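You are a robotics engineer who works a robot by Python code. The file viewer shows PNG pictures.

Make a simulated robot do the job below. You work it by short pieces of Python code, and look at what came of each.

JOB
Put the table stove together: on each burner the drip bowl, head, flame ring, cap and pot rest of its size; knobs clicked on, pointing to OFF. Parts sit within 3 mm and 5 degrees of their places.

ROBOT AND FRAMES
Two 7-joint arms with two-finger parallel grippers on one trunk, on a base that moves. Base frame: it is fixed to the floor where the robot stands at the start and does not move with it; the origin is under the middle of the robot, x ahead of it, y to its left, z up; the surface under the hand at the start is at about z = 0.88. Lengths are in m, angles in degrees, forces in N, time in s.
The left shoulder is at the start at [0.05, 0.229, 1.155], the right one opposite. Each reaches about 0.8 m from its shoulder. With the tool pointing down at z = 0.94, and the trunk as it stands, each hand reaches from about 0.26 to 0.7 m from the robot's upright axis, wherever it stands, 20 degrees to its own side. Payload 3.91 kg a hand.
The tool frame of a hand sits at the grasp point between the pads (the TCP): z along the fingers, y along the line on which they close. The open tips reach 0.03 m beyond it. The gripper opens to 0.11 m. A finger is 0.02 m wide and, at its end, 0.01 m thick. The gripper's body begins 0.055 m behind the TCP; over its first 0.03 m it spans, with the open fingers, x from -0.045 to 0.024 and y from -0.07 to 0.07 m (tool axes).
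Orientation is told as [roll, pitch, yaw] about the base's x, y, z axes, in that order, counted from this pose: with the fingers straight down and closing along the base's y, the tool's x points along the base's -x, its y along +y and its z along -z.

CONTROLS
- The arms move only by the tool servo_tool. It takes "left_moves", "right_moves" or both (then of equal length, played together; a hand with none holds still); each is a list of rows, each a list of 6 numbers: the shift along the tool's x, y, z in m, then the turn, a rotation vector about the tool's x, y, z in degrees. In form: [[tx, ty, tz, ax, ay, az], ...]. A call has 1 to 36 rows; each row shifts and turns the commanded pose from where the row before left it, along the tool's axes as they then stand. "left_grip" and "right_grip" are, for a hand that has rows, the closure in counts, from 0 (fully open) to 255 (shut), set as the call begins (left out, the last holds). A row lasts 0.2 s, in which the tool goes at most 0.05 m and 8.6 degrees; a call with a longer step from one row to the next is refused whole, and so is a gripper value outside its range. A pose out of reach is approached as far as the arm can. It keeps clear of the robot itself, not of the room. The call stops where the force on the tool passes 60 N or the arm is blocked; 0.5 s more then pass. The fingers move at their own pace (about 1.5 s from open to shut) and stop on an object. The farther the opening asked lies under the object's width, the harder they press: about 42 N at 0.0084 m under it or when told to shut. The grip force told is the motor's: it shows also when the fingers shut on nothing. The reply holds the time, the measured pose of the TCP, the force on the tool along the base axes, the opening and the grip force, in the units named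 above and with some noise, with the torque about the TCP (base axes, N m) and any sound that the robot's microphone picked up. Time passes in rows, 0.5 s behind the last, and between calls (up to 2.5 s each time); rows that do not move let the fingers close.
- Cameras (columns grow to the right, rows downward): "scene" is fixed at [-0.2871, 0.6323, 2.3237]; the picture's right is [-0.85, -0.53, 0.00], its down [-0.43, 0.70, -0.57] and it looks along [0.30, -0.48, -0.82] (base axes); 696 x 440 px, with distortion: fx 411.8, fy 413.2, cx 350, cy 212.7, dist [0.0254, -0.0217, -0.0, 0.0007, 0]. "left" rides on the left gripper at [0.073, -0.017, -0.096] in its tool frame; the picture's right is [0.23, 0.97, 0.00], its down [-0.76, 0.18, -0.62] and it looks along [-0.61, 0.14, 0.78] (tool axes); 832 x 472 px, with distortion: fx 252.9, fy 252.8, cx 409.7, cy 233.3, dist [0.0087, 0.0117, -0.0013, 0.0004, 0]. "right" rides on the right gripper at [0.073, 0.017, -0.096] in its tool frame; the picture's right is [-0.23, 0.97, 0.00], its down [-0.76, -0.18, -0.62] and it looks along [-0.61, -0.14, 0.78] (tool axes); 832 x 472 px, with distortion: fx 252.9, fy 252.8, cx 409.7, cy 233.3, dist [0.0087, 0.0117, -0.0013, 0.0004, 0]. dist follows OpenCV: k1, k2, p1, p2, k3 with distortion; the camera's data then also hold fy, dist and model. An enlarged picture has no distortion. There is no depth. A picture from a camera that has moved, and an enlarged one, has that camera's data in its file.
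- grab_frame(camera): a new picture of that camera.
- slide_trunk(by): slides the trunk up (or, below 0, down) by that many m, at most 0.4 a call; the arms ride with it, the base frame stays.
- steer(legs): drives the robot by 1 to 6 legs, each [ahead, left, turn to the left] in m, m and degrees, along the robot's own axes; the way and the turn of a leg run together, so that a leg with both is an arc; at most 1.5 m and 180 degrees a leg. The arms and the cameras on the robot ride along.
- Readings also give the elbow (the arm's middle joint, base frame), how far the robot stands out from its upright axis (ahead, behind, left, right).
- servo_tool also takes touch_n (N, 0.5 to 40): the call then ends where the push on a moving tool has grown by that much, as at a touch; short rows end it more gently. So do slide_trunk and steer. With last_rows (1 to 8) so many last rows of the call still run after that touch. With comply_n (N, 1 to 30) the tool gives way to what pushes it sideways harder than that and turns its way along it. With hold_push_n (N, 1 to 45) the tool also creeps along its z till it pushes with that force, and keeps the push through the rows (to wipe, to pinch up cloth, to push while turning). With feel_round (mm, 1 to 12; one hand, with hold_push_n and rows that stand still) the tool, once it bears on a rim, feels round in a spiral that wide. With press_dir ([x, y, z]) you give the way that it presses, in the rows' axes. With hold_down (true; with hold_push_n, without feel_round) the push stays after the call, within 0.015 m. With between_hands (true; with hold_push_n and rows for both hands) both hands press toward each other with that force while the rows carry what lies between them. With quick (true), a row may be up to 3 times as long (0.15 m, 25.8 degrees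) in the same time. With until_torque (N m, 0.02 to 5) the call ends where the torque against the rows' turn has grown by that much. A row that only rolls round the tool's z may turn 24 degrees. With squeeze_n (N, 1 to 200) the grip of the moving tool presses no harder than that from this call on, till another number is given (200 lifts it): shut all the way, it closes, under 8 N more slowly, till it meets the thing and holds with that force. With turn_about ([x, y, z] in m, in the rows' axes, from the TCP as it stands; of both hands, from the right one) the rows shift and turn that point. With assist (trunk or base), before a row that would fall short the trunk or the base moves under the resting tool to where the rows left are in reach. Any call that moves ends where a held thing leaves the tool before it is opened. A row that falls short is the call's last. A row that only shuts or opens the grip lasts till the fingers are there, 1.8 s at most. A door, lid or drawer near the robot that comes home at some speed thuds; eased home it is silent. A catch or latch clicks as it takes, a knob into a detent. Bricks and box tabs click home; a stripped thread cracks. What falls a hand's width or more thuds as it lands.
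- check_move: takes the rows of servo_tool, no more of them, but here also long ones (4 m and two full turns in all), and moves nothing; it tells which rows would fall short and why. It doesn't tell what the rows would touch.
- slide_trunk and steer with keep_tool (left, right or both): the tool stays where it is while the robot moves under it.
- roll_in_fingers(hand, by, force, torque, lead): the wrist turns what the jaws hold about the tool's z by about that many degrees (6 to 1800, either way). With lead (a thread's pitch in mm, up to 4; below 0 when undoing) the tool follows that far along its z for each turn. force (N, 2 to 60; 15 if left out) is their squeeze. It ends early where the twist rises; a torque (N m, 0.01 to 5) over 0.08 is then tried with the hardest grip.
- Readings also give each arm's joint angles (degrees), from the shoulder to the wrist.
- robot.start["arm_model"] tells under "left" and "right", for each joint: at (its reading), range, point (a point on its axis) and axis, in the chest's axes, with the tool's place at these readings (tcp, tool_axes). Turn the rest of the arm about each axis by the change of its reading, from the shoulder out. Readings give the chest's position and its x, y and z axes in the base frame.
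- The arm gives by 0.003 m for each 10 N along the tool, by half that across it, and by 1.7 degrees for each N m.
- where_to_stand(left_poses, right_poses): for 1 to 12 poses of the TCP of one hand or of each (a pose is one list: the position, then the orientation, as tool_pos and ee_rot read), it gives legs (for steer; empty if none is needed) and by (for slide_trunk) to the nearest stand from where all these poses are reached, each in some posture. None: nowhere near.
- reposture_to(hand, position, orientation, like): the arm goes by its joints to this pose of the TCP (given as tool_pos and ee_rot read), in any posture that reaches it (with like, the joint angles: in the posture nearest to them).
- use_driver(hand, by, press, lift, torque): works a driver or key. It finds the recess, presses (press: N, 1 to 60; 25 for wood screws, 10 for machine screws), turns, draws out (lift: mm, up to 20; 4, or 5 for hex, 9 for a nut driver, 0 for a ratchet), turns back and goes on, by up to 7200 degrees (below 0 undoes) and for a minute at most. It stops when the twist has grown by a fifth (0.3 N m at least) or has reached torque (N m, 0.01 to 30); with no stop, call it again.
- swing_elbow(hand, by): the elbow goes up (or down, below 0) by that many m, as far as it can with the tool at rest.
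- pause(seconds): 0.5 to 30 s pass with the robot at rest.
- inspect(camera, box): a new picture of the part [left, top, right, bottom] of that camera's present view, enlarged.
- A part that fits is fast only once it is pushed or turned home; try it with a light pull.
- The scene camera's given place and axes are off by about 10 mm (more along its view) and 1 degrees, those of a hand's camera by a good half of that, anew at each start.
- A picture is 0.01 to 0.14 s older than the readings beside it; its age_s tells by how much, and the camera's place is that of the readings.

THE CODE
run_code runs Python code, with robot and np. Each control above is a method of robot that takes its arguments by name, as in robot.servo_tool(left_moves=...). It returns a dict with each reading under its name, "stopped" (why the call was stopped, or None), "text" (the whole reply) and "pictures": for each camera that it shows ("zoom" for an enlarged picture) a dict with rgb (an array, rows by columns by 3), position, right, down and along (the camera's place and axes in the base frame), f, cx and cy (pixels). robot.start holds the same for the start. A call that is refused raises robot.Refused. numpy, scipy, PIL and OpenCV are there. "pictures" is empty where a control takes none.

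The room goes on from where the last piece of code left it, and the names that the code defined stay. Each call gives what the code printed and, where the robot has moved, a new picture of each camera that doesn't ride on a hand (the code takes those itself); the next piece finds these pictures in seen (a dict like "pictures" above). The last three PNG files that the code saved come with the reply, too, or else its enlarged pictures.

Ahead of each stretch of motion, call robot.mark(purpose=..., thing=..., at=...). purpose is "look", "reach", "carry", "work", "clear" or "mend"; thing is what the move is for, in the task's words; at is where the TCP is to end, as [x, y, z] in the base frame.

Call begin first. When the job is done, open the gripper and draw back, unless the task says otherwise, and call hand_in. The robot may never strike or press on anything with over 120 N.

Request:
begin()

```text
The code runs in /workdir/runs/start0.
time_s: 0.0
left_tool_pos: [0.4761, 0.2991, 1.1738]
left_ee_rot: [-0.1, 0.0, 0.0]
left_force: [0.7, 0.0, -0.1]
left_wrist_torque: [0.0, 0.01, 0.01]
left_width: 0.1101
left_gripper_force: 0.0
left_joint angles: [110.6, 49.3, -81.9, 83.9, -78.1, 114.7, -141.7]
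left_elbow: [0.2521, 0.4496, 1.2316]
right_tool_pos: [0.4035, -0.1037, 1.2093]
right_ee_rot: [0.1, 0.0, -0.1]
right_force: [0.5, -0.1, -0.1]
right_wrist_torque: [-0.02, 0.01, -0.01]
right_width: 0.11
right_gripper_force: 0.0
right_joint angles: [122.7, 29.5, -87.6, 93.5, -59.5, 105.8, -111.0]
right_elbow: [0.284, -0.3621, 1.3063]
trunk travel left (down, up): [-0.375, 0.128]
robot x, y, heading: [-0.0031, -0.0004, -0.2]
stands out: [0.525, 0.295, 0.516, 0.425]
chest position: [0.0008, -0.0, 1.156]
chest axes: [[1.0, 0.0, 0.0], [0.0, 1.0, 0.0], [0.0, 0.0, 1.0]]
at 0 s; pictures: scene
```

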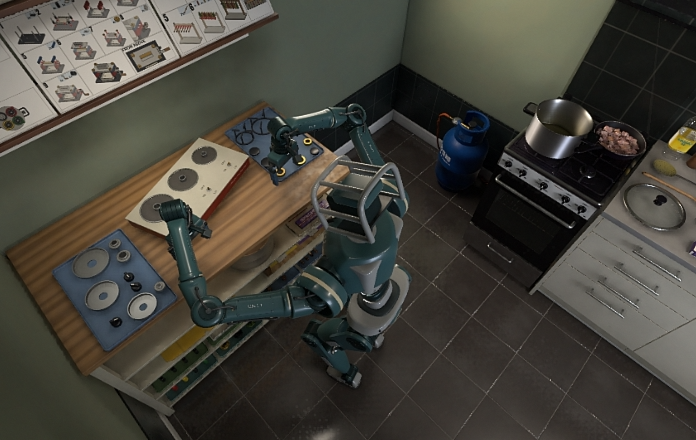

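```python
import cv2, json
from PIL import Image
print(robot.start.keys())
print(robot.start['arm_model'])
def save(p,name):
    Image.fromarray(p['rgb']).save(name)
r=robot.inspect(camera='scene',box=[110,125,270,245]); print(r['pictures'].keys()); z1=r['pictures']['zoom']; save(z1,'a.png')
r=robot.inspect(camera='scene',box=[40,220,190,360]); z2=r['pictures']['zoom']; save(z2,'b.png')
r=robot.inspect(camera='scene',box=[215,95,345,195]); z3=r['pictures']['zoom']; save(z3,'c.png')
print({k:v for k,v in z3.items() if k!='rgb'}, z3['rgb'].shape)
```

```text
dict_keys(['stopped', 'text', 'time_s', 'left_tool_pos', 'left_ee_rot', 'left_force', 'left_wrist_torque', 'left_width', 'left_gripper_force', 'left_joint angles', 'left_elbow', 'right_tool_pos', 'right_ee_rot', 'right_force', 'right_wrist_torque', 'right_width', 'right_gripper_force', 'right_joint angles', 'right_elbow', 'trunk travel left (down, up)', 'robot x, y, heading', 'stands out', 'chest position', 'chest axes', 'pictures', 'arm_model'])
{'left': {'at': [110.61, 49.3, -81.86, 83.92, -78.12, 114.74, -141.69], 'range': [[-66.0, 170.0], [-23.0, 147.0], [-147.0, 147.0], [2.0, 144.0], [-164.0, 164.0], [-115.0, 115.0], [-172.0, 172.0]], 'point': [[0.05, 0.1646, 0.0], [0.05, 0.229, 0.0], [0.1068, 0.2995, 0.0213], [0.2523, 0.4511, 0.0791], [0.3315, 0.4136, 0.123], [0.4771, 0.299, 0.2084], [0.4771, 0.299, 0.1534]], 'axis': [[0.0, -1.0, 0.0], [-0.3519, 0.0, 0.936], [-0.6104, -0.7581, -0.2295], [0.4488, -0.0923, -0.8888], [-0.7136, 0.5617, -0.4187], [0.6188, 0.7855, -0.0007], [0.0003, 0.0007, 1.0]], 'slides': [False, False, False, False, False, False, False], 'tcp': [0.477, 0.2989, 0.0184], 'tool_axes': [[-1.0, -0.0014, 0.0003], [-0.0014, 1.0, -0.0007], [-0.0003, -0.0007, -1.0]]}, 'right': {'at': [122.75, 29.5, -87.56,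 93.45, -59.53, 105.82, -111.0], 'range': [[-66.0, 170.0], [-23.0, 147.0], [-147.0, 147.0], [2.0, 144.0], [-164.0, 164.0], [-115.0, 115.0], [-172.0, 172.0]], 'point': [[0.05, -0.1646, 0.0], [0.05, -0.229, 0.0], [0.1181, -0.2748, 0.0438], [0.2847, -0.3643, 0.152], [0.333, -0.2869, 0.188], [0.4036, -0.1038, 0.2437], [0.4036, -0.1037, 0.1887]], 'axis': [[0.0, -1.0, 0.0], [0.5409, 0.0, -0.8411], [0.732, -0.4924, 0.4708], [-0.5581, -0.0371, 0.829], [0.3459, 0.8976, 0.2731], [-0.9331, 0.3597, -0.0003], [0.0005, 0.0004, -1.0]], 'slides': [False, False, False, False, False, False, False], 'tcp': [0.4037, -0.1037, 0.0537], 'tool_axes': [[-1.0, 0.0014, -0.0005], [0.0014, 1.0, 0.0004], [0.0005, 0.0004, -1.0]]}}
dict_keys(['zoom'])
{'position': array([-0.2871,  0.6323,  2.3237]), 'right': array([-0.8508, -0.5255,  0.    ]), 'down': array([-0.4328,  0.7008, -0.5671]), 'along': array([ 0.298 , -0.4825, -0.8237]), 'f': 1823.6, 'cx': 657.3, 'cy': 518.5, 'age_s': 0.116} (441, 696, 3)
at 0 s; pictures: a.png, b.png, c.png
```

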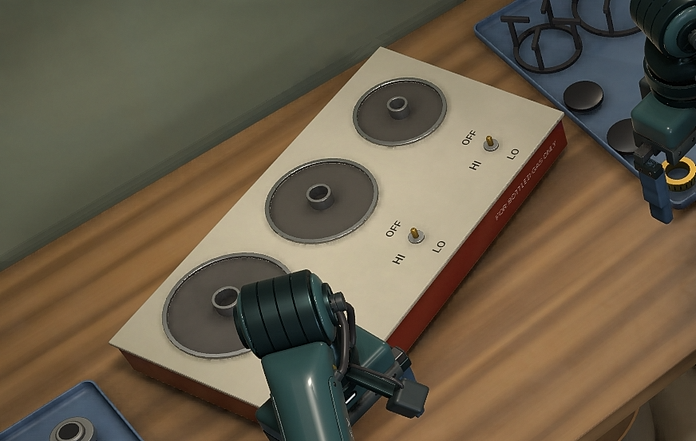

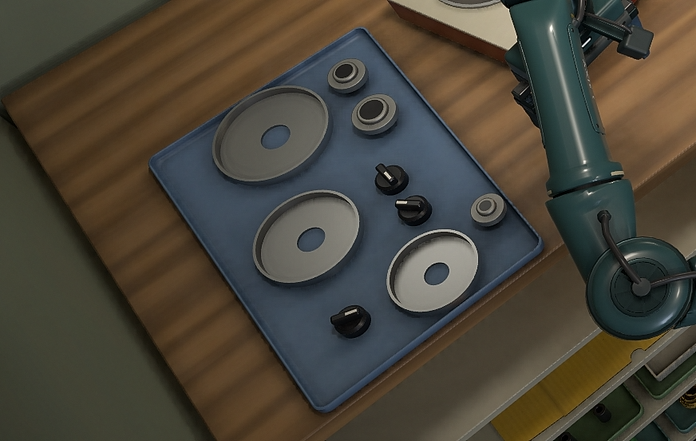

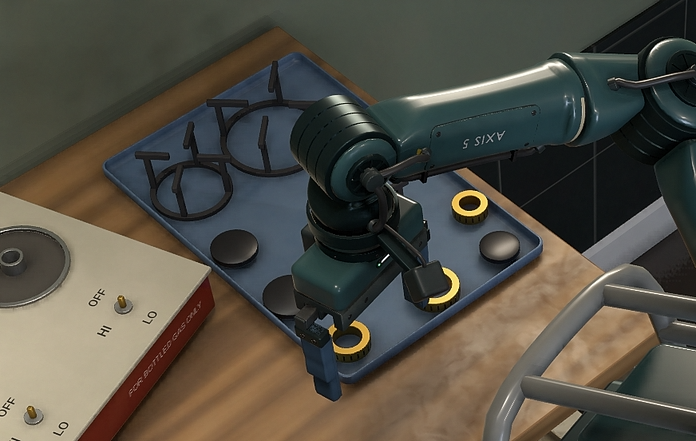

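```python
L0=robot.grab_frame(camera='left')['pictures']['left']; save(L0,'a.png')
R0=robot.grab_frame(camera='right')['pictures']['right']; save(R0,'b.png')
print({k:v for k,v in L0.items() if k!='rgb'})
print({k:v for k,v in R0.items() if k!='rgb'})
S0=robot.start['pictures']['scene']
print({k:v for k,v in S0.items() if k!='rgb'})
r=robot.inspect(camera='scene',box=[0,0,280,160]); save(r['pictures']['zoom'],'c.png')
```

```text
{'position': array([0.4046, 0.2815, 1.2682]), 'right': array([-2.297e-01,  9.732e-01,  2.000e-04]), 'down': array([0.7616, 0.1797, 0.6227]), 'along': array([ 0.606 ,  0.1432, -0.7825]), 'f': 252.9, 'cx': 409.7, 'cy': 233.3, 'fy': 252.8, 'dist': array([ 0.0087,  0.0117, -0.0013,  0.0004,  0.    ]), 'model': 'radial', 'age_s': 0.1}
{'position': array([ 0.3316, -0.0868,  1.3043]), 'right': array([ 2.282e-01,  9.736e-01, -3.000e-04]), 'down': array([ 0.7615, -0.1782,  0.6232]), 'along': array([ 0.6067, -0.1425, -0.782 ]), 'f': 252.9, 'cx': 409.7, 'cy': 233.3, 'fy': 252.8, 'dist': array([ 0.0087,  0.0117, -0.0013,  0.0004,  0.    ]), 'model': 'radial', 'age_s': 0.102}
{'position': array([-0.2871,  0.6323,  2.3237]), 'right': array([-0.8508, -0.5255,  0.    ]), 'down': array([-0.4328,  0.7008, -0.5671]), 'along': array([ 0.298 , -0.4825, -0.8237]), 'f': 411.8, 'cx': 350.0, 'cy': 212.7, 'fy': 413.2, 'dist': array([ 0.0254, -0.0217, -0.    ,  0.0007,  0.    ]), 'model': 'radial', 'age_s': 0.116}
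at 0 s; pictures: a.png, b.png, c.png
```

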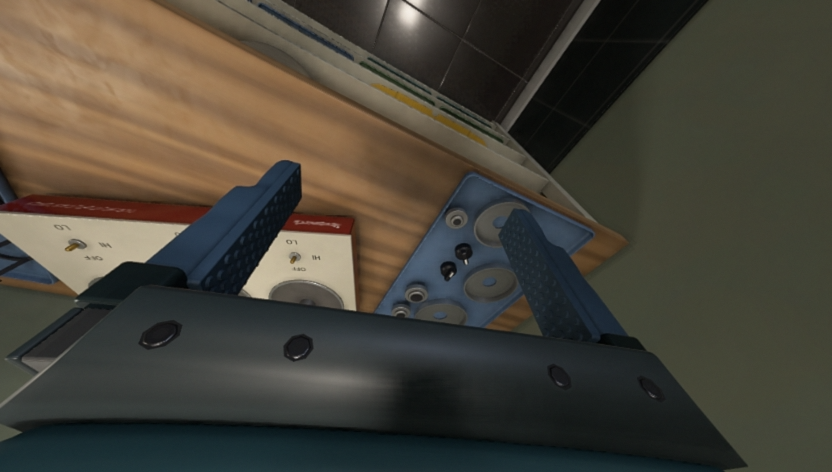

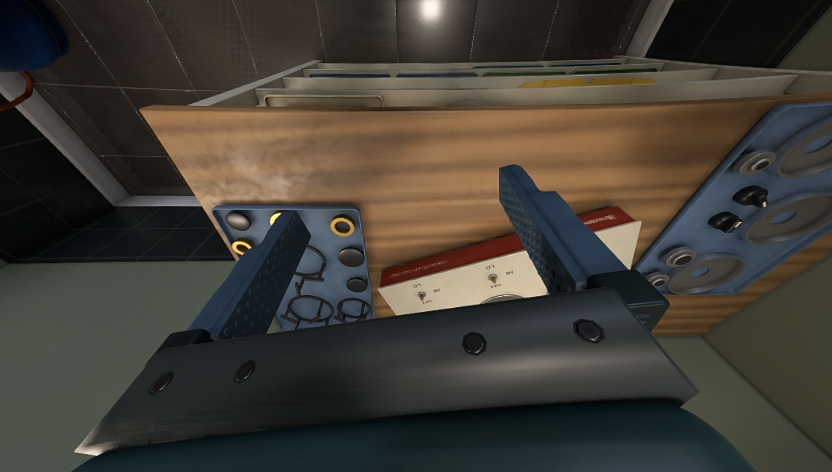

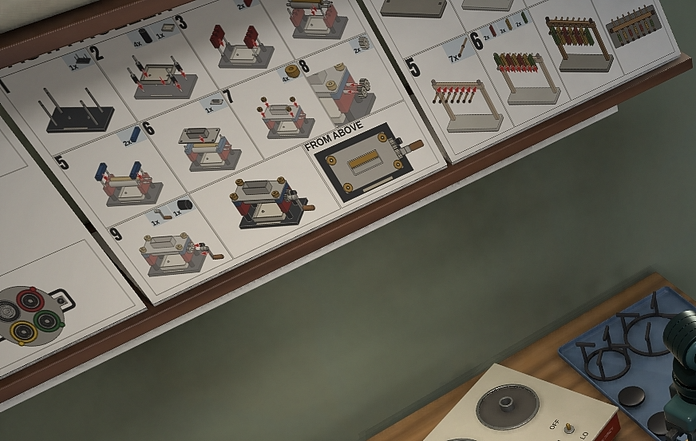

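```python
def ray(p,u,v):
    if 'dist' in p and p.get('dist') is not None:
        K=np.array([[p['f'],0,p['cx']],[0,p.get('fy',p['f']),p['cy']],[0,0,1.]])
        x,y=cv2.undistortPoints(np.array([[[u,v]]],float),K,np.array(p['dist'],float)).ravel()
    else:
        x=(u-p['cx'])/p['f']; y=(v-p['cy'])/p.get('fy',p['f'])
    d=np.array(p['along'])+x*np.array(p['right'])+y*np.array(p['down'])
    return np.array(p['position']),d/np.linalg.norm(d)
def hit(p,u,v,z):
    o,d=ray(p,u,v); return o+d*(z-o[2])/d[2]
def proj(p,X):
    X=np.atleast_2d(X)-np.array(p['position'])
    c=np.stack([X@p['right'],X@p['down'],X@p['along']],1)
    K=np.array([[p['f'],0,p['cx']],[0,p.get('fy',p['f']),p['cy']],[0,0,1.]])
    dist=np.array(p['dist'],float) if p.get('dist') is not None else np.zeros(5)
    return cv2.projectPoints(c,np.zeros(3),np.zeros(3),K,dist)[0].reshape(-1,2)
def zoom(cam,box,name=None):
    z=robot.inspect(camera=cam,box=list(box))['pictures']['zoom']
    if name: save(z,name)
    return z
Za=zoom('scene',[95,225,175,285],'a.png')
Zb=zoom('scene',[90,275,180,340],'b.png')
Zc=zoom('scene',[160,130,260,200],'c.png')
```

```text
at 0 s; pictures: a.png, b.png, c.png
```

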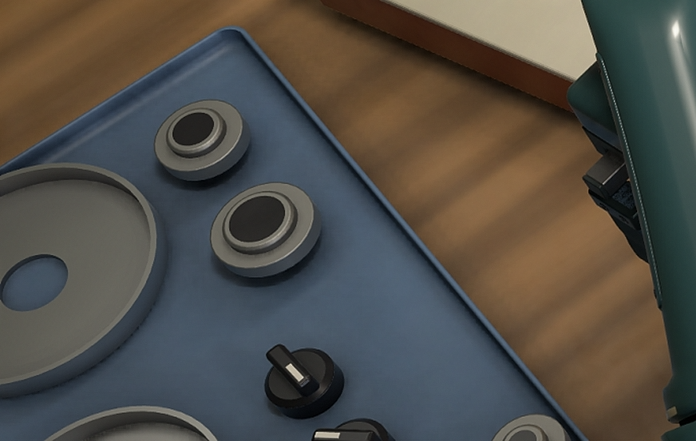

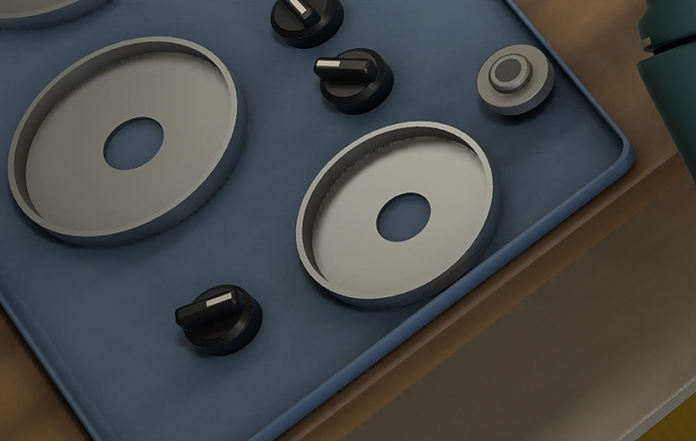

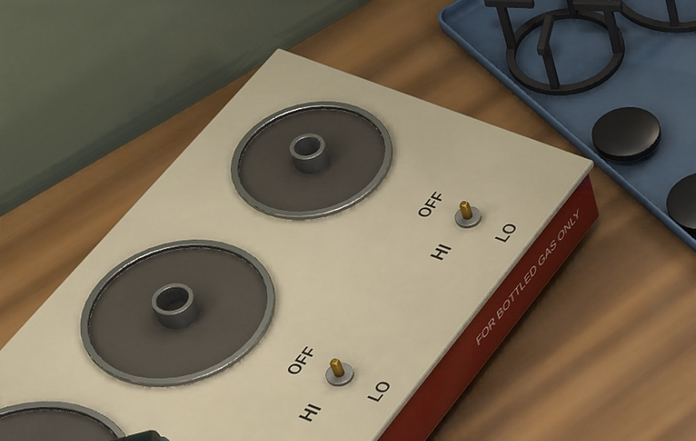

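```python
Zd=zoom('right',[200,190,390,340],'a.png')
Ze=zoom('right',[370,190,660,330],'b.png')
Zf=zoom('left',[370,160,610,340],'c.png')
for z in (Zd,Ze,Zf): print(z['rgb'].shape,z['f'],z['cx'],z['cy'])
```

```text
(474, 832, 3) 798.5 774.6 136.5
(474, 832, 3) 737.8 115.8 158.7
(474, 832, 3) 665.8 207.3 192.5
at 0 s; pictures: a.png, b.png, c.png
```

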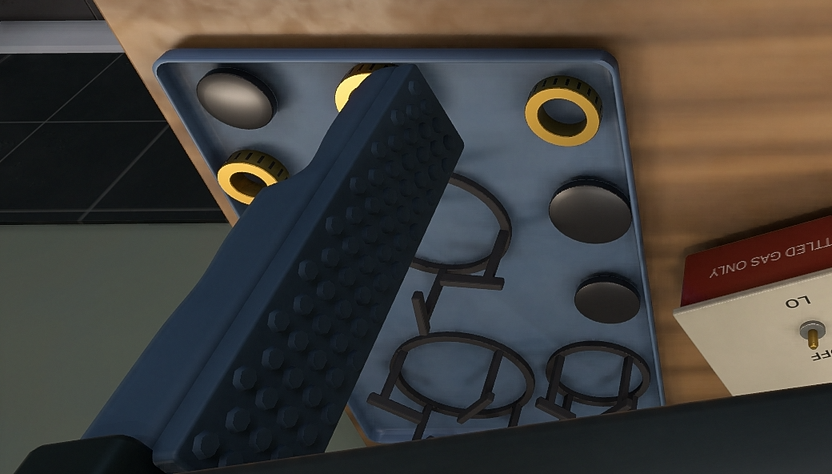

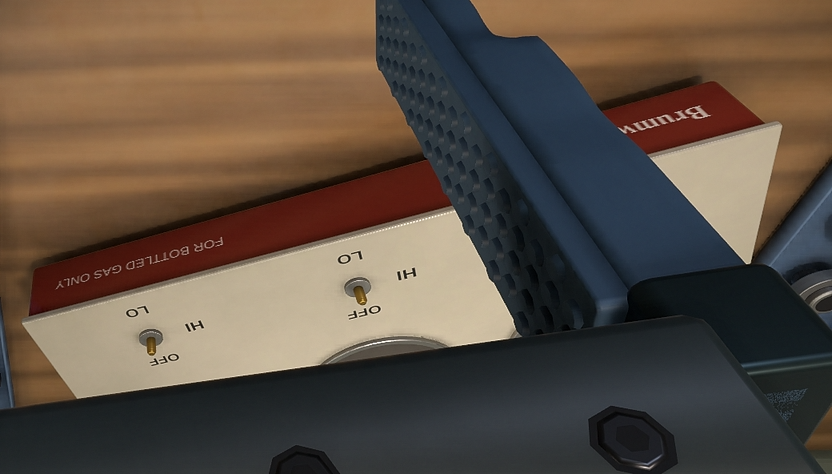

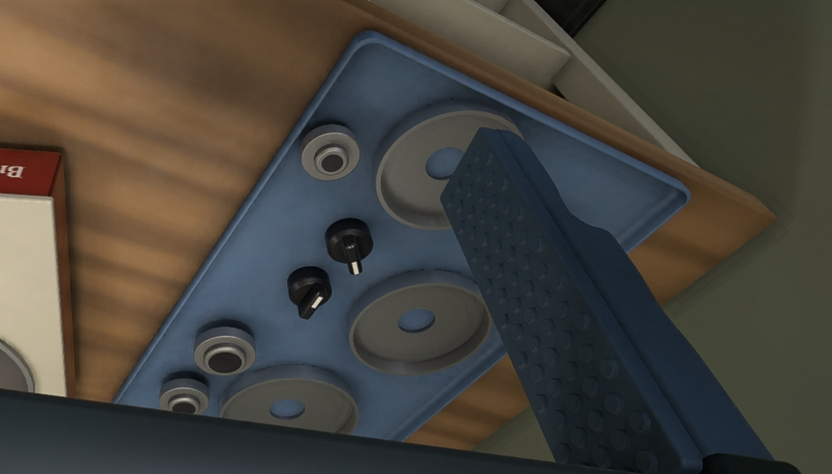

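```python
def tri(obs):
    A=np.zeros((3,3));b=np.zeros(3);rs=[]
    for p,u,v in obs:
        o,d=ray(p,u,v);M=np.eye(3)-np.outer(d,d);A+=M;b+=M@o;rs.append((o,d))
    X=np.linalg.solve(A,b)
    return X,[round(float(np.linalg.norm(np.cross(X-o,d))*1000),1) for o,d in rs]
np.set_printoptions(precision=4,suppress=True,linewidth=150)
print('FL',tri([(Zf,53,197),(Ze,781,124)]))
print('FR',tri([(Ze,22,319),(Zc,593,160)]))
print('stem R',tri([(Ze,151,352),(Zc,465,204)]))
print('stem M',tri([(Ze,363,302),(Zc,336,362)]))
print('head S',tri([(Zf,332,163),(Zb,508,69)]))
print('head L',tri([(Zf,224,362),(Za,257,218)]))
print('head M',tri([(Zf,184,407),(Za,193,129)]))
print('bowl M hole',tri([(Zf,417,320),(Zb,133,143)]))
print('bowl L hole',tri([(Zf,287,408),(Za,34,282)]))
print('ring',tri([(Zd,562,116),(z3,349,339)]))
print('cap',tri([(Zd,607,302),(z3,234,245)]))
print('cap',tri([(Zd,235,100),(z3,499,245)]))
for n,(p,u,v) in dict(BR=(Zc,278,49),FR=(Zc,593,160),BL=(z1,108,342),wR=(Zc,308,147),wM=(Zc,172,297),wL=(z1,226,297)).items():
    print(n,hit(p,u,v,0.95))
```

```text
FL (array([0.6822, 0.2476, 0.9404]), [1.7, 1.7])
FR (array([ 0.8647, -0.2942,  0.8251]), [18.1, 18.1])
stem R (array([ 0.8773, -0.1738,  0.8772]), [14.5, 14.5])
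stem M (array([0.8324, 0.0063, 0.8992]), [5.9, 5.9])
head S (array([0.6851, 0.446 , 0.8535]), [8.0, 8.0])
head L (array([0.9209, 0.4244, 0.8566]), [5.7, 5.7])
head M (array([0.9927, 0.4025, 0.8626]), [8.5, 8.5])
bowl M hole (array([0.8388, 0.5883, 0.8488]), [3.3, 3.3])
bowl L hole (array([1.0022, 0.5149, 0.8434]), [4.0, 4.0])
ring (array([ 0.9786, -0.5756,  0.3205]), [1.7, 1.7])
cap (array([ 0.9111, -0.3799,  0.7609]), [23.0, 23.0])
cap (array([ 0.3982, -0.2163,  1.1696]), [2.6, 2.6])
BR [ 1.0228 -0.1621  0.95  ]
FR [ 0.7566 -0.1985  0.95  ]
BL [0.9619 0.3236 0.95  ]
wR [ 0.9368 -0.1017  0.95  ]
wM [0.9198 0.0494 0.95  ]
wL [0.8978 0.2134 0.95  ]
at 0 s; pictures: none, as the robot has not moved
```

```python
def ortho(p,xr,yr,z,res=0.002):
    # image up = +x, image left = +y
    xs=np.arange(xr[1],xr[0],-res); ys=np.arange(yr[1],yr[0],-res)
    Y,X=np.meshgrid(ys,xs); P=np.stack([X.ravel(),Y.ravel(),np.full(X.size,z)],1)
    Q=P-np.array(p['position']); c=np.stack([Q@p['right'],Q@p['down'],Q@p['along']],1)
    x=c[:,0]/c[:,2]; y=c[:,1]/c[:,2]
    if p.get('dist') is not None:
        k1,k2,p1,p2,k3=p['dist']; r2=x*x+y*y; f=1+k1*r2+k2*r2*r2+k3*r2**3
        x,y=x*f+2*p1*x*y+p2*(r2+2*x*x), y*f+p1*(r2+2*y*y)+2*p2*x*y
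    u=(p['f']*x+p['cx']); v=(p.get('fy',p['f'])*y+p['cy']); u[c[:,2]<=0]=-1
    return cv2.remap(p['rgb'],u.reshape(X.shape).astype(np.float32),v.reshape(X.shape).astype(np.float32),cv2.INTER_CUBIC)
def grid(im,xr,yr,res,step=0.1):
    im=im.copy()
    for x in np.arange(np.ceil(xr[0]/step)*step,xr[1],step):
        v=int(round((xr[1]-x)/res)); cv2.line(im,(0,v),(im.shape[1],v),(255,255,0),1); cv2.putText(im,'%.2f'%x,(2,v-2),0,0.4,(255,255,255))
    for y in np.arange(np.ceil(yr[0]/step)*step,yr[1],step):
        u=int(round((yr[1]-y)/res)); cv2.line(im,(u,0),(u,im.shape[0]),(255,255,0),1); cv2.putText(im,'%.2f'%y,(u+2,12),0,0.4,(255,255,255))
    return im
xr=(0.2,1.25);yr=(-0.9,1.0)
Sw=zoom('scene',[0,90,400,400])
Image.fromarray(grid(ortho(Sw,xr,yr,0.88),xr,yr,0.002)).save('a.png')
Image.fromarray(grid(ortho(R0,xr,yr,0.88),xr,yr,0.002)).save('b.png')
Image.fromarray(grid(ortho(L0,xr,yr,0.88),xr,yr,0.002)).save('c.png')
```

```text
at 0 s; pictures: a.png, b.png, c.png
```

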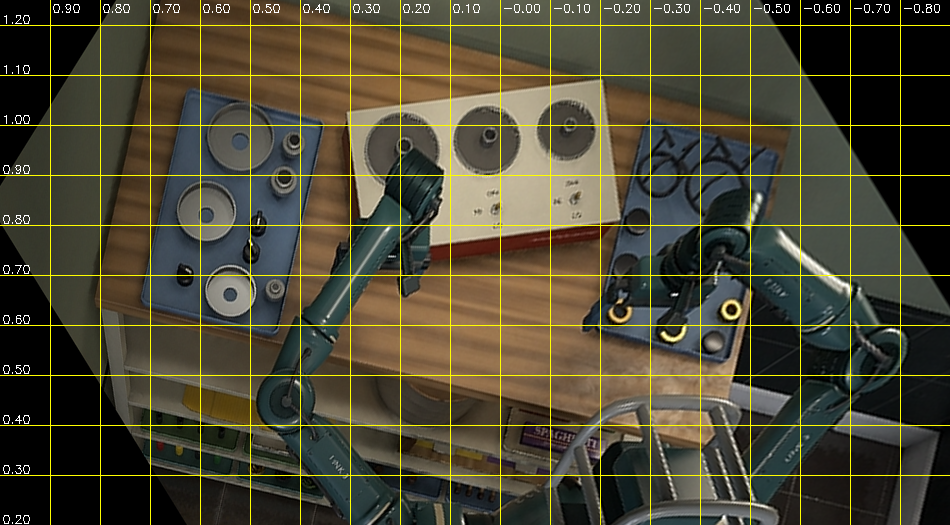

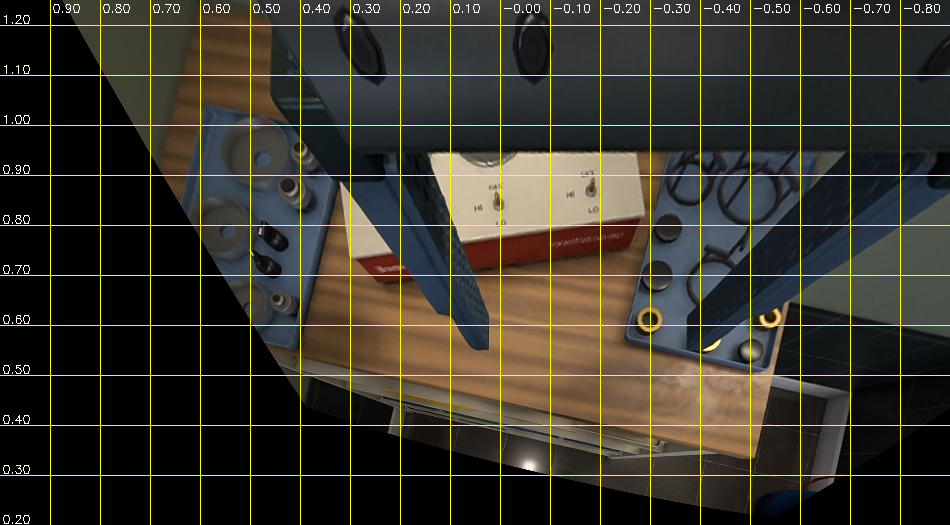

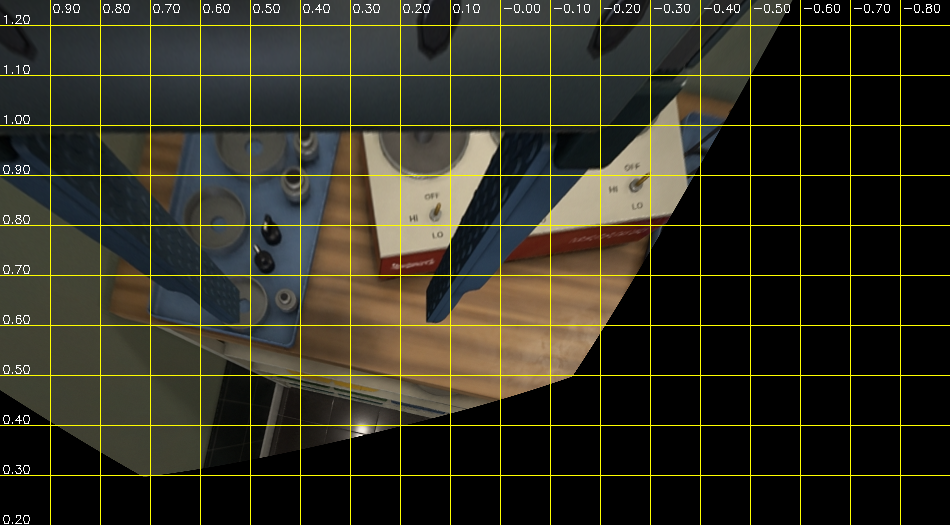

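```python
zoom('scene',[240,220,440,420],'a.png')
def wts(l=None,r=None):
    kw={}
    if l: kw['left_poses']=l
    if r: kw['right_poses']=r
    try:
        q=robot.where_to_stand(**kw); print(q['text'])
    except robot.Refused as e: print('ref',e)
wts(l=[[0.90,0.21,0.97,0,0,0],[0.92,0.05,0.97,0,0,0],[0.94,-0.10,0.97,0,0,0]])
wts(l=[[0.90,0.21,0.97,0,0,0],[0.96,0.51,0.9,0,0,0],[0.70,0.6,0.9,0,0,0]])
wts(l=[[0.90,0.21,0.97,0,0,0],[0.92,0.05,0.97,0,0,0],[0.94,-0.10,0.97,0,0,0],[0.96,0.51,0.9,0,0,0],[0.70,0.6,0.9,0,0,0]])
wts(r=[[0.90,0.21,0.97,0,0,0],[0.92,0.05,0.97,0,0,0],[0.94,-0.10,0.97,0,0,0],[0.88,-0.37,0.9,0,0,0],[0.55,-0.5,0.9,0,0,0]])
wts(r=[[0.94,-0.10,0.97,0,0,0]])
wts(l=[[0.94,-0.10,0.97,0,0,0]])
```

```text
legs: [[0.15, 0.075, 0.0], [0.0, 0.0, -90.0]]
by: 0.0
legs: [[0.225, 0.375, 0.0], [0.0, 0.0, -60.0]]
by: 0.0
legs: None
by: None
legs: None
by: None
legs: [[0.15, 0.075, 0.0], [0.0, 0.0, 60.0]]
by: 0.0
legs: [[0.15, 0.075, 0.0], [0.0, 0.0, -90.0]]
by: 0.0
at 0 s; pictures: scene, a.png
```

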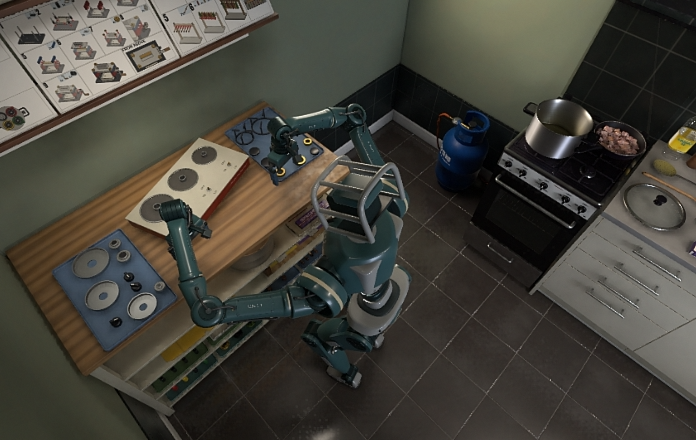

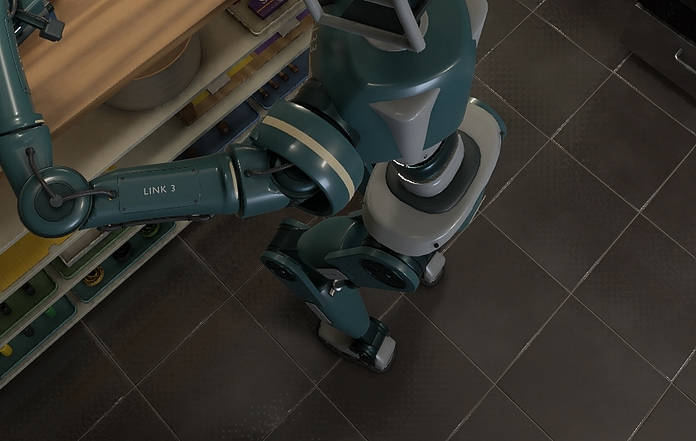

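```python
Zr=zoom('scene',[270,290,386,400],'a.png')
Zs=zoom('scene',[60,280,260,430],'b.png')
Zr0=zoom('scene',[240,220,440,420])
for n,u,v,zs in [('toe',318,335,[0.0,0.04]),('heel',390,362,[0,0.04]),('knee',262,256,[0.35,0.4,0.45,0.5]),('knee2',285,222,[0.35,0.4,0.45,0.5]),('pelvis front',362,200,[0.75,0.8,0.85])]:
    print(n,[hit(Zr0,u,v,z) for z in zs])
print(robot.start['text'])
```

```text
toe [array([0.1154, 0.2228, 0.    ]), array([0.1085, 0.2299, 0.04  ])]
heel [array([-0.066 ,  0.1839,  0.    ]), array([-0.0698,  0.1916,  0.04  ])]
knee [array([0.2496, 0.211 , 0.35  ]), array([0.236 , 0.2217, 0.4   ]), array([0.2224, 0.2323, 0.45  ]), array([0.2088, 0.243 , 0.5   ])]
knee2 [array([0.2504, 0.1221, 0.35  ]), array([0.2368, 0.135 , 0.4   ]), array([0.2232, 0.1479, 0.45  ]), array([0.2096, 0.1609, 0.5   ])]
pelvis front [array([0.047 , 0.1193, 0.75  ]), array([0.0364, 0.1356, 0.8   ]), array([0.0258, 0.1519, 0.85  ])]
time_s: 0.0
left_tool_pos: [0.4761, 0.2991, 1.1738]
left_ee_rot: [-0.1, 0.0, 0.0]
left_force: [0.7, 0.0, -0.1]
left_wrist_torque: [0.0, 0.01, 0.01]
left_width: 0.1101
left_gripper_force: 0.0
left_joint angles: [110.6, 49.3, -81.9, 83.9, -78.1, 114.7, -141.7]
left_elbow: [0.2521, 0.4496, 1.2316]
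right_tool_pos: [0.4035, -0.1037, 1.2093]
right_ee_rot: [0.1, 0.0, -0.1]
right_force: [0.5, -0.1, -0.1]
right_wrist_torque: [-0.02, 0.01, -0.01]
right_width: 0.11
right_gripper_force: 0.0
right_joint angles: [122.7, 29.5, -87.6, 93.5, -59.5, 105.8, -111.0]
right_elbow: [0.284, -0.3621, 1.3063]
trunk travel left (down, up): [-0.375, 0.128]
robot x, y, heading: [-0.0031, -0.0004, -0.2]
stands out: [0.525, 0.295, 0.516, 0.425]
chest position: [0.0008, -0.0, 1.156]
chest axes: [[1.0, 0.0, 0.0], [0.0, 1.0, 0.0], [0.0, 0.0, 1.0]]
at 0 s; pictures: a.png, b.png
```

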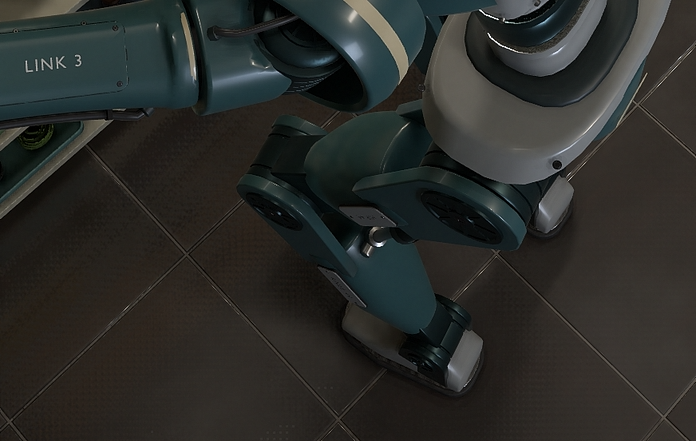

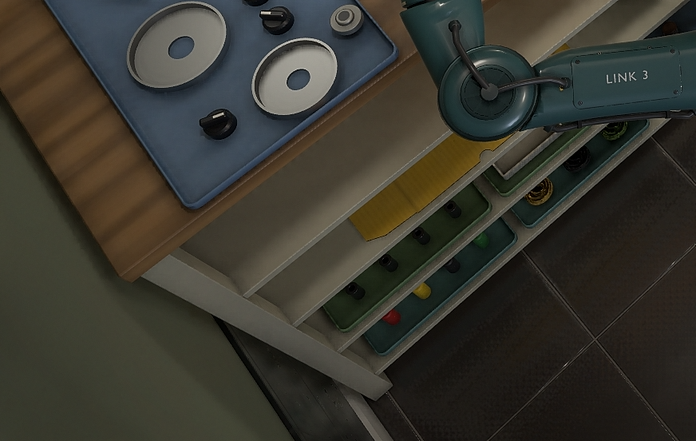

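```python
from scipy.spatial.transform import Rotation as Ro
from scipy.optimize import least_squares
AM=robot.start['arm_model']
R_DOWN=np.diag([-1.,1,-1])
def rpy2R(rpy): return Ro.from_euler('xyz',rpy,degrees=True).as_matrix()@R_DOWN
def R2rpy(R): return Ro.from_matrix(R@R_DOWN.T).as_euler('xyz',degrees=True)
def rot(ax,a):
    x,y,z=ax; c,s=np.cos(a),np.sin(a); K=np.array([[0,-z,y],[z,0,-x],[-y,x,0]]); return np.eye(3)+s*K+(1-c)*K@K
ARM={}
for h in AM:
    m=AM[h]; ax=np.array(m['axis']); ax/=np.linalg.norm(ax,axis=1)[:,None]
    ARM[h]=dict(at=np.array(m['at']),rng=np.array(m['range']),pt=np.array(m['point']),ax=ax,tcp=np.array(m['tcp']),R=np.array(m['tool_axes']).T)
def fk(h,q,full=False):
    m=ARM[h]; R=np.eye(3); t=np.zeros(3); P=[];A=[]
    for i in range(7):
        P.append(R@m['pt'][i]+t); A.append(R@m['ax'][i])
        Ri=rot(m['ax'][i],np.radians(q[i]-m['at'][i])); t=t+R@(m['pt'][i]-Ri@m['pt'][i]); R=R@Ri
    if full: return R@m['tcp']+t,R@m['R'],np.array(P),np.array(A)
    return R@m['tcp']+t,R@m['R']
def ik(h,p,R,q0=None,margin=3,it=60):
    m=ARM[h]; q=np.array(m['at'] if q0 is None else q0,float); lo=m['rng'][:,0]+margin; hi=m['rng'][:,1]-margin
    lo=lo.copy(); lo[3]=max(lo[3],12)
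    q=np.clip(q,lo,hi)
    for k in range(it):
        pp,RR,P,A=fk(h,q,True)
        e=np.r_[p-pp,0.2*Ro.from_matrix(R@RR.T).as_rotvec()]
        if np.linalg.norm(e)<2e-4: break
        J=np.vstack([np.cross(A,pp-P).T,0.2*A.T])
        act=np.ones(7,bool)
        for _ in range(3):
            Ja=J*act; dq=np.degrees(Ja.T@np.linalg.solve(Ja@Ja.T+1e-4*np.eye(6),e))
            bad=((q<=lo+1e-6)&(dq<0))|((q>=hi-1e-6)&(dq>0))
            if not bad.any(): break
            act&=~bad
        s=np.abs(dq).max(); 
        if s>15: dq*=15/s
        q=np.clip(q+dq,lo,hi)
    return q,np.linalg.norm(e)
for h in ARM:
    p,R,P,A=fk(h,ARM[h]['at'],True); print(h,p,R2rpy(R),np.linalg.norm(P[3]-P[1]),np.linalg.norm(P[5]-P[3]))
    for e in [2,10,20,30,40,60]:
        q=ARM[h]['at'].copy(); q[3]=e; P=fk(h,q,True)[2]; print(e,np.linalg.norm(P[5]-P[1]).round(4),end='; ')
    print()
Zs=Zs
print('leg foot',hit(Zs,378,400,0),'top corner',hit(Zs,123,278,0.88),'leg top',hit(Zs,140,275,0.85))
print('shelf fronts',[hit(Zs,380,372,z) for z in (0.05,0.1,0.15)])
import time
t=time.time();print(ik('left',np.array([0.6,0.3,-0.2]),rpy2R([0,0,0])),time.time()-t)
```

```text
left [0.477  0.2989 0.0184] [-0.0401  0.0172  0.0802] 0.31066140732314984 0.30064587141685484
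2 0.6106; 10 0.6112; 20 0.6077; 30 0.5996; 40 0.5869; 60 0.5483; 
right [ 0.4037 -0.1037  0.0537] [ 0.0229 -0.0286 -0.0802] 0.310635123577486 0.3006764872749447
2 0.6106; 10 0.6112; 20 0.6077; 30 0.5996; 40 0.5869; 60 0.5483; 
leg foot [0.6743 0.8204 0.    ] top corner [0.6483 0.8104 0.88  ] leg top [0.6537 0.8016 0.85  ]
shelf fronts [array([0.6827, 0.7831, 0.05  ]), array([0.6614, 0.7798, 0.1   ]), array([0.6401, 0.7765, 0.15  ])]
(array([  89.1439,   35.4776,  -90.3782,   57.2256,  -90.1161,   88.8768, -158.238 ]), np.float64(3.181288895243662e-05)) 0.00722503662109375
at 0 s; pictures: none, as the robot has not moved
```

```python
rs=[robot.grab_frame(camera='right') for i in range(10)]
print(rs[0].keys())
try:
    P=np.array([r['right_tool_pos']+r['right_ee_rot'] for r in rs]); print(P.mean(0),P.std(0))
except Exception as e: print(e)
C=np.array([r['pictures']['right']['position'] for r in rs]); print(C.mean(0),C.std(0))
C=np.array([r['pictures']['right']['along'] for r in rs]); print(C.mean(0),C.std(0))
print(rs[-1]['text'])
TH=np.radians(-12.4); tn=np.array([np.cos(TH),np.sin(TH)]); tt=np.array([-np.sin(TH),np.cos(TH)]); E0=0.437
def ab2w(a,b): return tn*(E0+a)+tt*b
def tochest(stand,p,R,zc=1.156):
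    Rz=Ro.from_euler('z',stand[2],degrees=True).as_matrix()
    return Rz.T@(np.array(p)-[stand[0],stand[1],zc]),Rz.T@R
def chain(h,stand,poses,q0=None,n=8,verbose=True):
    q=ARM[h]['at'].copy() if q0 is None else np.array(q0,float)
    p0,R0_=fk(h,q)
    for name,p,rpy in poses:
        p1,R1=tochest(stand,p,rpy2R(rpy)); rv=Ro.from_matrix(R1@R0_.T).as_rotvec(); worst=0
        for s in np.linspace(0,1,n+1)[1:]:
            q,e=ik(h,p0+(p1-p0)*s,Ro.from_rotvec(rv*s).as_matrix()@R0_,q); worst=max(worst,e)
        P=fk(h,q,True)[2]
        if verbose: print('%-9s'%name,'err %.1f/%.1f'%(e*1000,worst*1000),'d %.3f'%np.linalg.norm(P[5]-P[1]),q.round(0),'elbow z %.2f'%(P[3][2]+1.156))
        p0,R0_=p1,R1
    return q
st1=[*ab2w(-0.27,0.17),77.6]; print(st1)
chain('right',st1,[('mid',[0.7,0.45,1.1],[0,0,0]),('bowlL',[0.90,0.465,0.91],[0,0,-65]),('bL',[0.835,0.145,0.97],[0,0,-70]),('bowlM',[0.75,0.54,0.91],[0,0,-65]),('bM',[0.86,0.0,0.97],[0,0,-85]),('bowlS',[0.60,0.49,0.91],[0,0,-65]),('bR',[0.89,-0.135,0.97],[0,0,-100]),
 ('headM',[0.945,0.385,0.91],[0,0,-60]),('bR',[0.935,-0.147,0.98],[0,0,-80]),('headS',[0.65,0.43,0.91],[0,0,-50])])
st2=[*ab2w(-0.27,0.05),-102.4]; print(st2)
chain('left',st2,[('mid',[0.5,-0.4,1.1],[0,0,-20]),('ring',[0.61,-0.30,0.91],[0,0,20]),('bL',[0.895,0.168,0.98],[0,0,70]),('ring',[0.61,-0.53,0.91],[0,0,10]),('bR',[0.935,-0.147,0.98],[0,0,50]),('restL',[0.83,-0.47,0.93],[0,0,50]),('bL',[0.85,0.15,1.0],[0,0,110])])
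```

```text
dict_keys(['stopped', 'text', 'taken', 'pictures'])
'right_tool_pos'
[ 0.3316 -0.0868  1.3043] [0. 0. 0.]
[ 0.6067 -0.1425 -0.782 ] [0. 0. 0.]
taken
[np.float64(0.1996092761002068), np.float64(0.130173487679909), 77.6]
mid       err 0.0/0.0 d 0.437 [ 121.   73. -104.   96.  -79.  105.  -79.] elbow z 1.21
bowlL     err 0.1/0.1 d 0.577 [  94.   63. -113.   46.  -75.   77.  -56.] elbow z 1.16
bL        err 0.0/0.1 d 0.401 [110. 128. -96. 105. -99. 103. -55.] elbow z 1.10
bowlM     err 0.1/0.1 d 0.521 [ 101.   57. -120.   71.  -77.   73.  -27.] elbow z 1.18
bM        err 0.1/0.2 d 0.445 [ 112.  140.  -87.   94. -106.  108.  -67.] elbow z 1.07
bowlS     err 0.0/0.1 d 0.401 [ 118.   56. -137.  106.  -80.   64.    4.] elbow z 1.23
bR        err 0.0/0.2 d 0.527 [  59.  138. -106.   68.  -52.   67.  -84.] elbow z 1.26
headM     err 0.0/0.2 d 0.574 [  52.   70.  -39.   48. -109.   92.  -70.] elbow z 1.09
bR        err 0.0/0.1 d 0.573 [  53.  126. -112.   49.  -36.   71. -115.] elbow z 1.25
headS     err 0.0/0.0 d 0.374 [-37. 142.  -3. 112. -52.  35. -33.] elbow z 1.34
[np.float64(0.1738410368401592), np.float64(0.012972814279808849), -102.4]
mid       err 0.0/0.0 d 0.361 [116.  86. -91. 115. -77. 112. -66.] elbow z 1.17
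ring      err 0.0/0.0 d 0.315 [ 104.  121. -110.  126. -100.   88.  -52.] elbow z 1.11
bL        err 0.0/0.2 d 0.568 [  55.  139. -144.   51.  -11.   66. -132.] elbow z 1.27
ring      err 0.0/0.1 d 0.501 [-49. 142. -16.  77. -15.  45. -97.] elbow z 1.30
bR        err 0.0/0.1 d 0.552 [  14.  121. -101.   58.   -5.   62. -121.] elbow z 1.29
restL     err 0.0/0.2 d 0.588 [-56. 117. -14.  39. -18.  67. -83.] elbow z 1.22
bL        err 0.0/0.2 d 0.521 [  40.  144. -141.   71.   -3.   58.  -95.] elbow z 1.33
at 0 s; pictures: none, as the robot has not moved
```

```python
def rows_between(p0,R0_,pts):
    rows=[]
    for p1,R1 in pts:
        rows.append([*(R0_.T@(np.array(p1)-p0)),*Ro.from_matrix(R0_.T@R1).as_rotvec(degrees=True)])
        p0,R0_=np.array(p1),R1
    return [[float(x) for x in r] for r in rows]
def vcheck(h,stand,poses):
    p0=np.array(robot.start[h+'_tool_pos']);R0_=rpy2R(robot.start[h+'_ee_rot'])
    pts=[]
    for n,p,rpy in poses:
        pc,Rc=tochest(stand,p,rpy2R(rpy)); pts.append((pc+[0,0,1.156],Rc))
    r=robot.check_move(**{h+'_moves':rows_between(p0,R0_,pts)}); print(r['text']); return r
r=vcheck('right',st1,[('mid',[0.7,0.45,1.1],[0,0,0]),('bowlL',[0.90,0.465,0.91],[0,0,-65]),('bL',[0.835,0.145,0.97],[0,0,-70]),('bowlM',[0.75,0.54,0.91],[0,0,-65]),('bM',[0.86,0.0,0.97],[0,0,-85]),('bowlS',[0.60,0.49,0.91],[0,0,-65]),('bR',[0.89,-0.135,0.97],[0,0,-100])])
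print(r.keys())
r=vcheck('right',st1,[('mid',[0.7,0.45,1.1],[0,0,0]), ('headM',[0.945,0.385,0.91],[0,0,-60]),('bM',[0.917,0.005,0.98],[0,0,-80]),('headS',[0.65,0.43,0.91],[0,0,-50]),('bR',[0.935,-0.147,0.98],[0,0,-80])])
r=vcheck('left',st2,[('mid',[0.5,-0.4,1.1],[0,0,-20]),('ring',[0.61,-0.30,0.91],[0,0,20]),('bL',[0.895,0.168,0.98],[0,0,70]),('ring',[0.61,-0.53,0.91],[0,0,10]),('bR',[0.935,-0.147,0.98],[0,0,50]),('restL',[0.83,-0.47,0.93],[0,0,50]),('bL',[0.85,0.15,1.0],[0,0,110])])
```

```text
every row is in reach
dict_keys(['stopped', 'text', 'every row is in reach', 'pictures'])
every row is in reach
every row is in reach
at 0 s; pictures: scene
```

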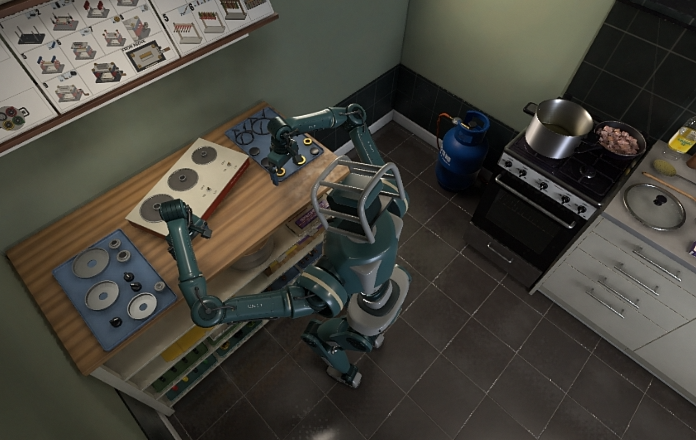

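```python
def mosaic(cam,box=None,k=3):
    W,H=(696,440) if cam=='scene' else (832,472)
    if box is None: box=[0,0,W,H if cam=='scene' else 340]
    tw,th=W/k,H/k
    nx=max(1,int(np.ceil((box[2]-box[0]-tw)/(tw*0.9)-1e-6))+1); ny=max(1,int(np.ceil((box[3]-box[1]-th)/(th*0.9)-1e-6))+1)
    xs=np.linspace(box[0],box[2]-tw,nx) if nx>1 else [np.clip((box[0]+box[2]-tw)/2,0,W-tw)]
    ys=np.linspace(box[1],box[3]-th,ny) if ny>1 else [np.clip((box[1]+box[3]-th)/2,0,H-th)]
    tiles=[zoom(cam,[int(x),int(y),int(x+tw),int(y+th)]) for y in ys for x in xs]
    f=float(np.median([t['f'] for t in tiles]))
    x0=min(-t['cx']/t['f'] for t in tiles); x1=max((t['rgb'].shape[1]-1-t['cx'])/t['f'] for t in tiles)
    y0=min(-t['cy']/t['f'] for t in tiles); y1=max((t['rgb'].shape[0]-1-t['cy'])/t['f'] for t in tiles)
    cx,cy=-x0*f,-y0*f; w,h=int((x1-x0)*f)+1,int((y1-y0)*f)+1
    acc=np.zeros((h,w,3),np.float32); ws=np.zeros((h,w),np.float32)
    for t in tiles:
        s=f/t['f']; M=np.array([[s,0,cx-t['cx']*s],[0,s,cy-t['cy']*s]])
        hh,ww=t['rgb'].shape[:2]
        wt=np.minimum.outer(np.minimum(np.arange(hh),np.arange(hh)[::-1]),np.minimum(np.arange(ww),np.arange(ww)[::-1])).astype(np.float32).clip(0,20)+0.01
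        a=cv2.warpAffine(t['rgb'].astype(np.float32),M,(w,h),flags=cv2.INTER_CUBIC,borderMode=cv2.BORDER_REPLICATE); b=cv2.warpAffine(wt,M,(w,h))
        acc+=a*b[...,None]; ws+=b
    o={k_:tiles[0][k_] for k_ in ('position','right','down','along')}
    o.update(rgb=(acc/np.maximum(ws,1e-6)[...,None]).clip(0,255).astype(np.uint8),f=f,cx=cx,cy=cy,cam=cam)
    o['axes_same']=max(np.abs(t['along']-tiles[0]['along']).max() for t in tiles)
    return o
V={}
t=time.time()
V['L0']=mosaic('left'); V['R0']=mosaic('right'); V['S0']=mosaic('scene',[0,90,360,390],6)
print(time.time()-t,[(k,v['rgb'].shape,v['f'],v['axes_same']) for k,v in V.items()])
LOG=[robot.start]
def rep(r,h=None):
    LOG.append(r)
    for hh in ([h] if h else ['left','right']):
        print(hh,'pos',r.get(hh+'_tool_pos'),'rot',r.get(hh+'_ee_rot'),'F',r.get(hh+'_force'),'T',r.get(hh+'_wrist_torque'),'w',r.get(hh+'_width'),'gf',r.get(hh+'_gripper_force'),'q',r.get(hh+'_joint angles'))
    ex={k:v for k,v in r.items() if not k.startswith(('left_','right_')) and k not in('text','pictures','chest axes','trunk travel left (down, up)','stands out')}
    print(ex)
robot.mark(purpose='reach',thing='large drip bowl',at=[0.90,0.465,0.91])
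r=robot.steer(legs=[[0.15,0.03,77.6]]); print(r['text']); LOG.append(r)
```

```text
49.39150094985962 [('L0', (1017, 2410, 3), 763.75, np.float64(0.0)), ('R0', (1017, 2410, 3), 763.75, np.float64(0.0)), ('S0', (1793, 2158, 3), 2475.1499999999996, np.float64(0.0))]
time_s: 4.0
left_tool_pos: [-0.0971, 0.6399, 1.173]
left_ee_rot: [0.0, -0.1, 77.5]
left_force: [0.5, 0.5, -0.6]
left_wrist_torque: [0.01, -0.01, 0.0]
left_width: 0.1101
left_gripper_force: 0.0
left_joint angles: [110.6, 49.3, -81.9, 83.9, -78.1, 114.7, -141.7]
left_elbow: [-0.2964, 0.4537, 1.2348]
right_tool_pos: [0.2793, 0.4789, 1.2089]
right_ee_rot: [0.1, -0.1, 77.4]
right_force: [0.6, -0.3, 0.7]
right_wrist_torque: [0.02, -0.01, 0.02]
right_width: 0.11
right_gripper_force: 0.1
right_joint angles: [122.7, 29.5, -87.6, 93.5, -59.5, 105.8, -111.0]
right_elbow: [0.5096, 0.3088, 1.307]
trunk travel left (down, up): [-0.375, 0.128]
robot x, y, heading: [0.0905, 0.1068, 77.3]
stands out: [0.525, 0.295, 0.516, 0.425]
chest position: [0.0906, 0.1075, 1.1565]
chest axes: [[0.2176, 0.976, -0.0002], [-0.976, 0.2176, -0.0001], [-0.0001, 0.0002, 1.0]]
at 4 s; pictures: scene, 081_zoom.png, 082_zoom.png, 083_zoom.png
```

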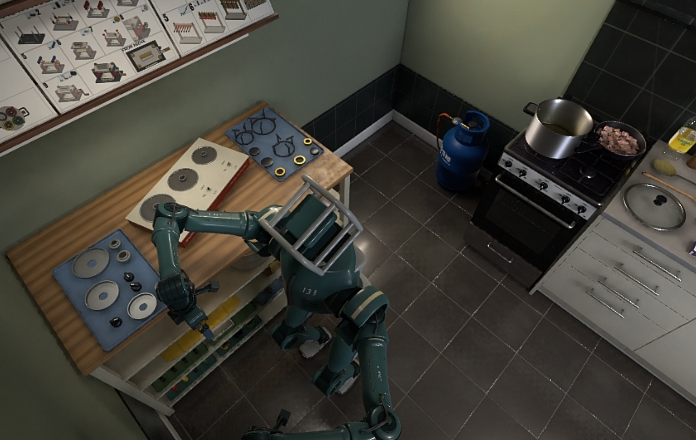

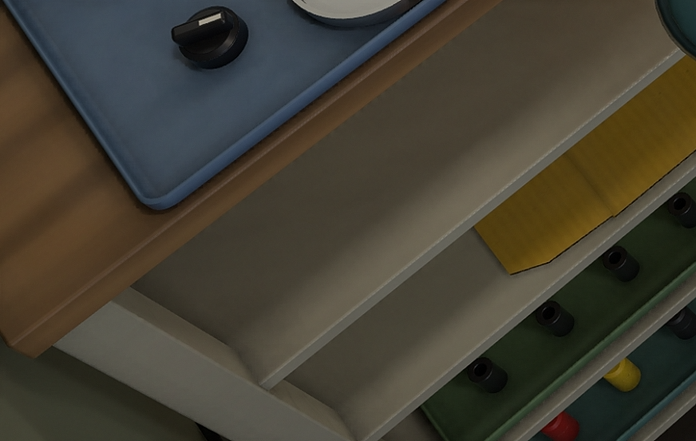

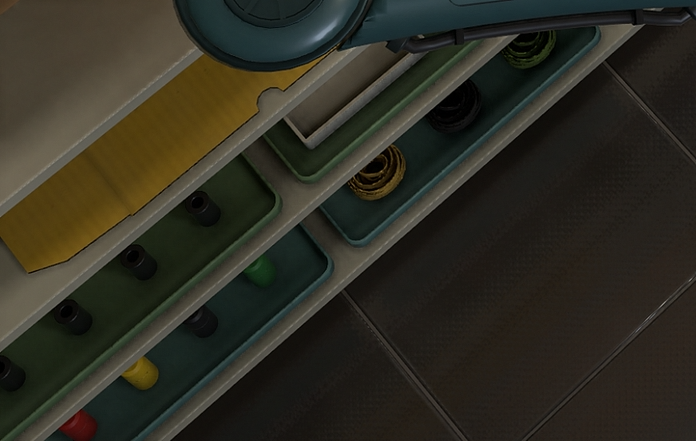

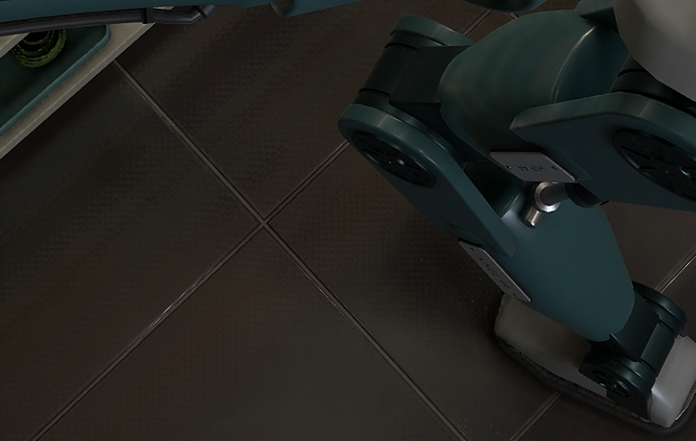

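```python
V['S1']=mosaic('scene',[215,95,331,190],6)
save(V['S1'],'a.png')
Zk=zoom('scene',[230,270,390,410],'b.png')
R1=robot.grab_frame(camera='right')['pictures']['right']; save(R1,'c.png'); print({k:v for k,v in R1.items() if k!='rgb'})
```

```text
{'position': array([0.2476, 0.4117, 1.3042]), 'right': array([-0.9009,  0.4341, -0.0005]), 'down': array([0.339, 0.704, 0.624]), 'along': array([ 0.2712,  0.5619, -0.7814]), 'f': 252.9, 'cx': 409.7, 'cy': 233.3, 'fy': 252.8, 'dist': array([ 0.0087,  0.0117, -0.0013,  0.0004,  0.    ]), 'model': 'radial', 'age_s': 0.102}
at 4 s; pictures: a.png, b.png, c.png
```

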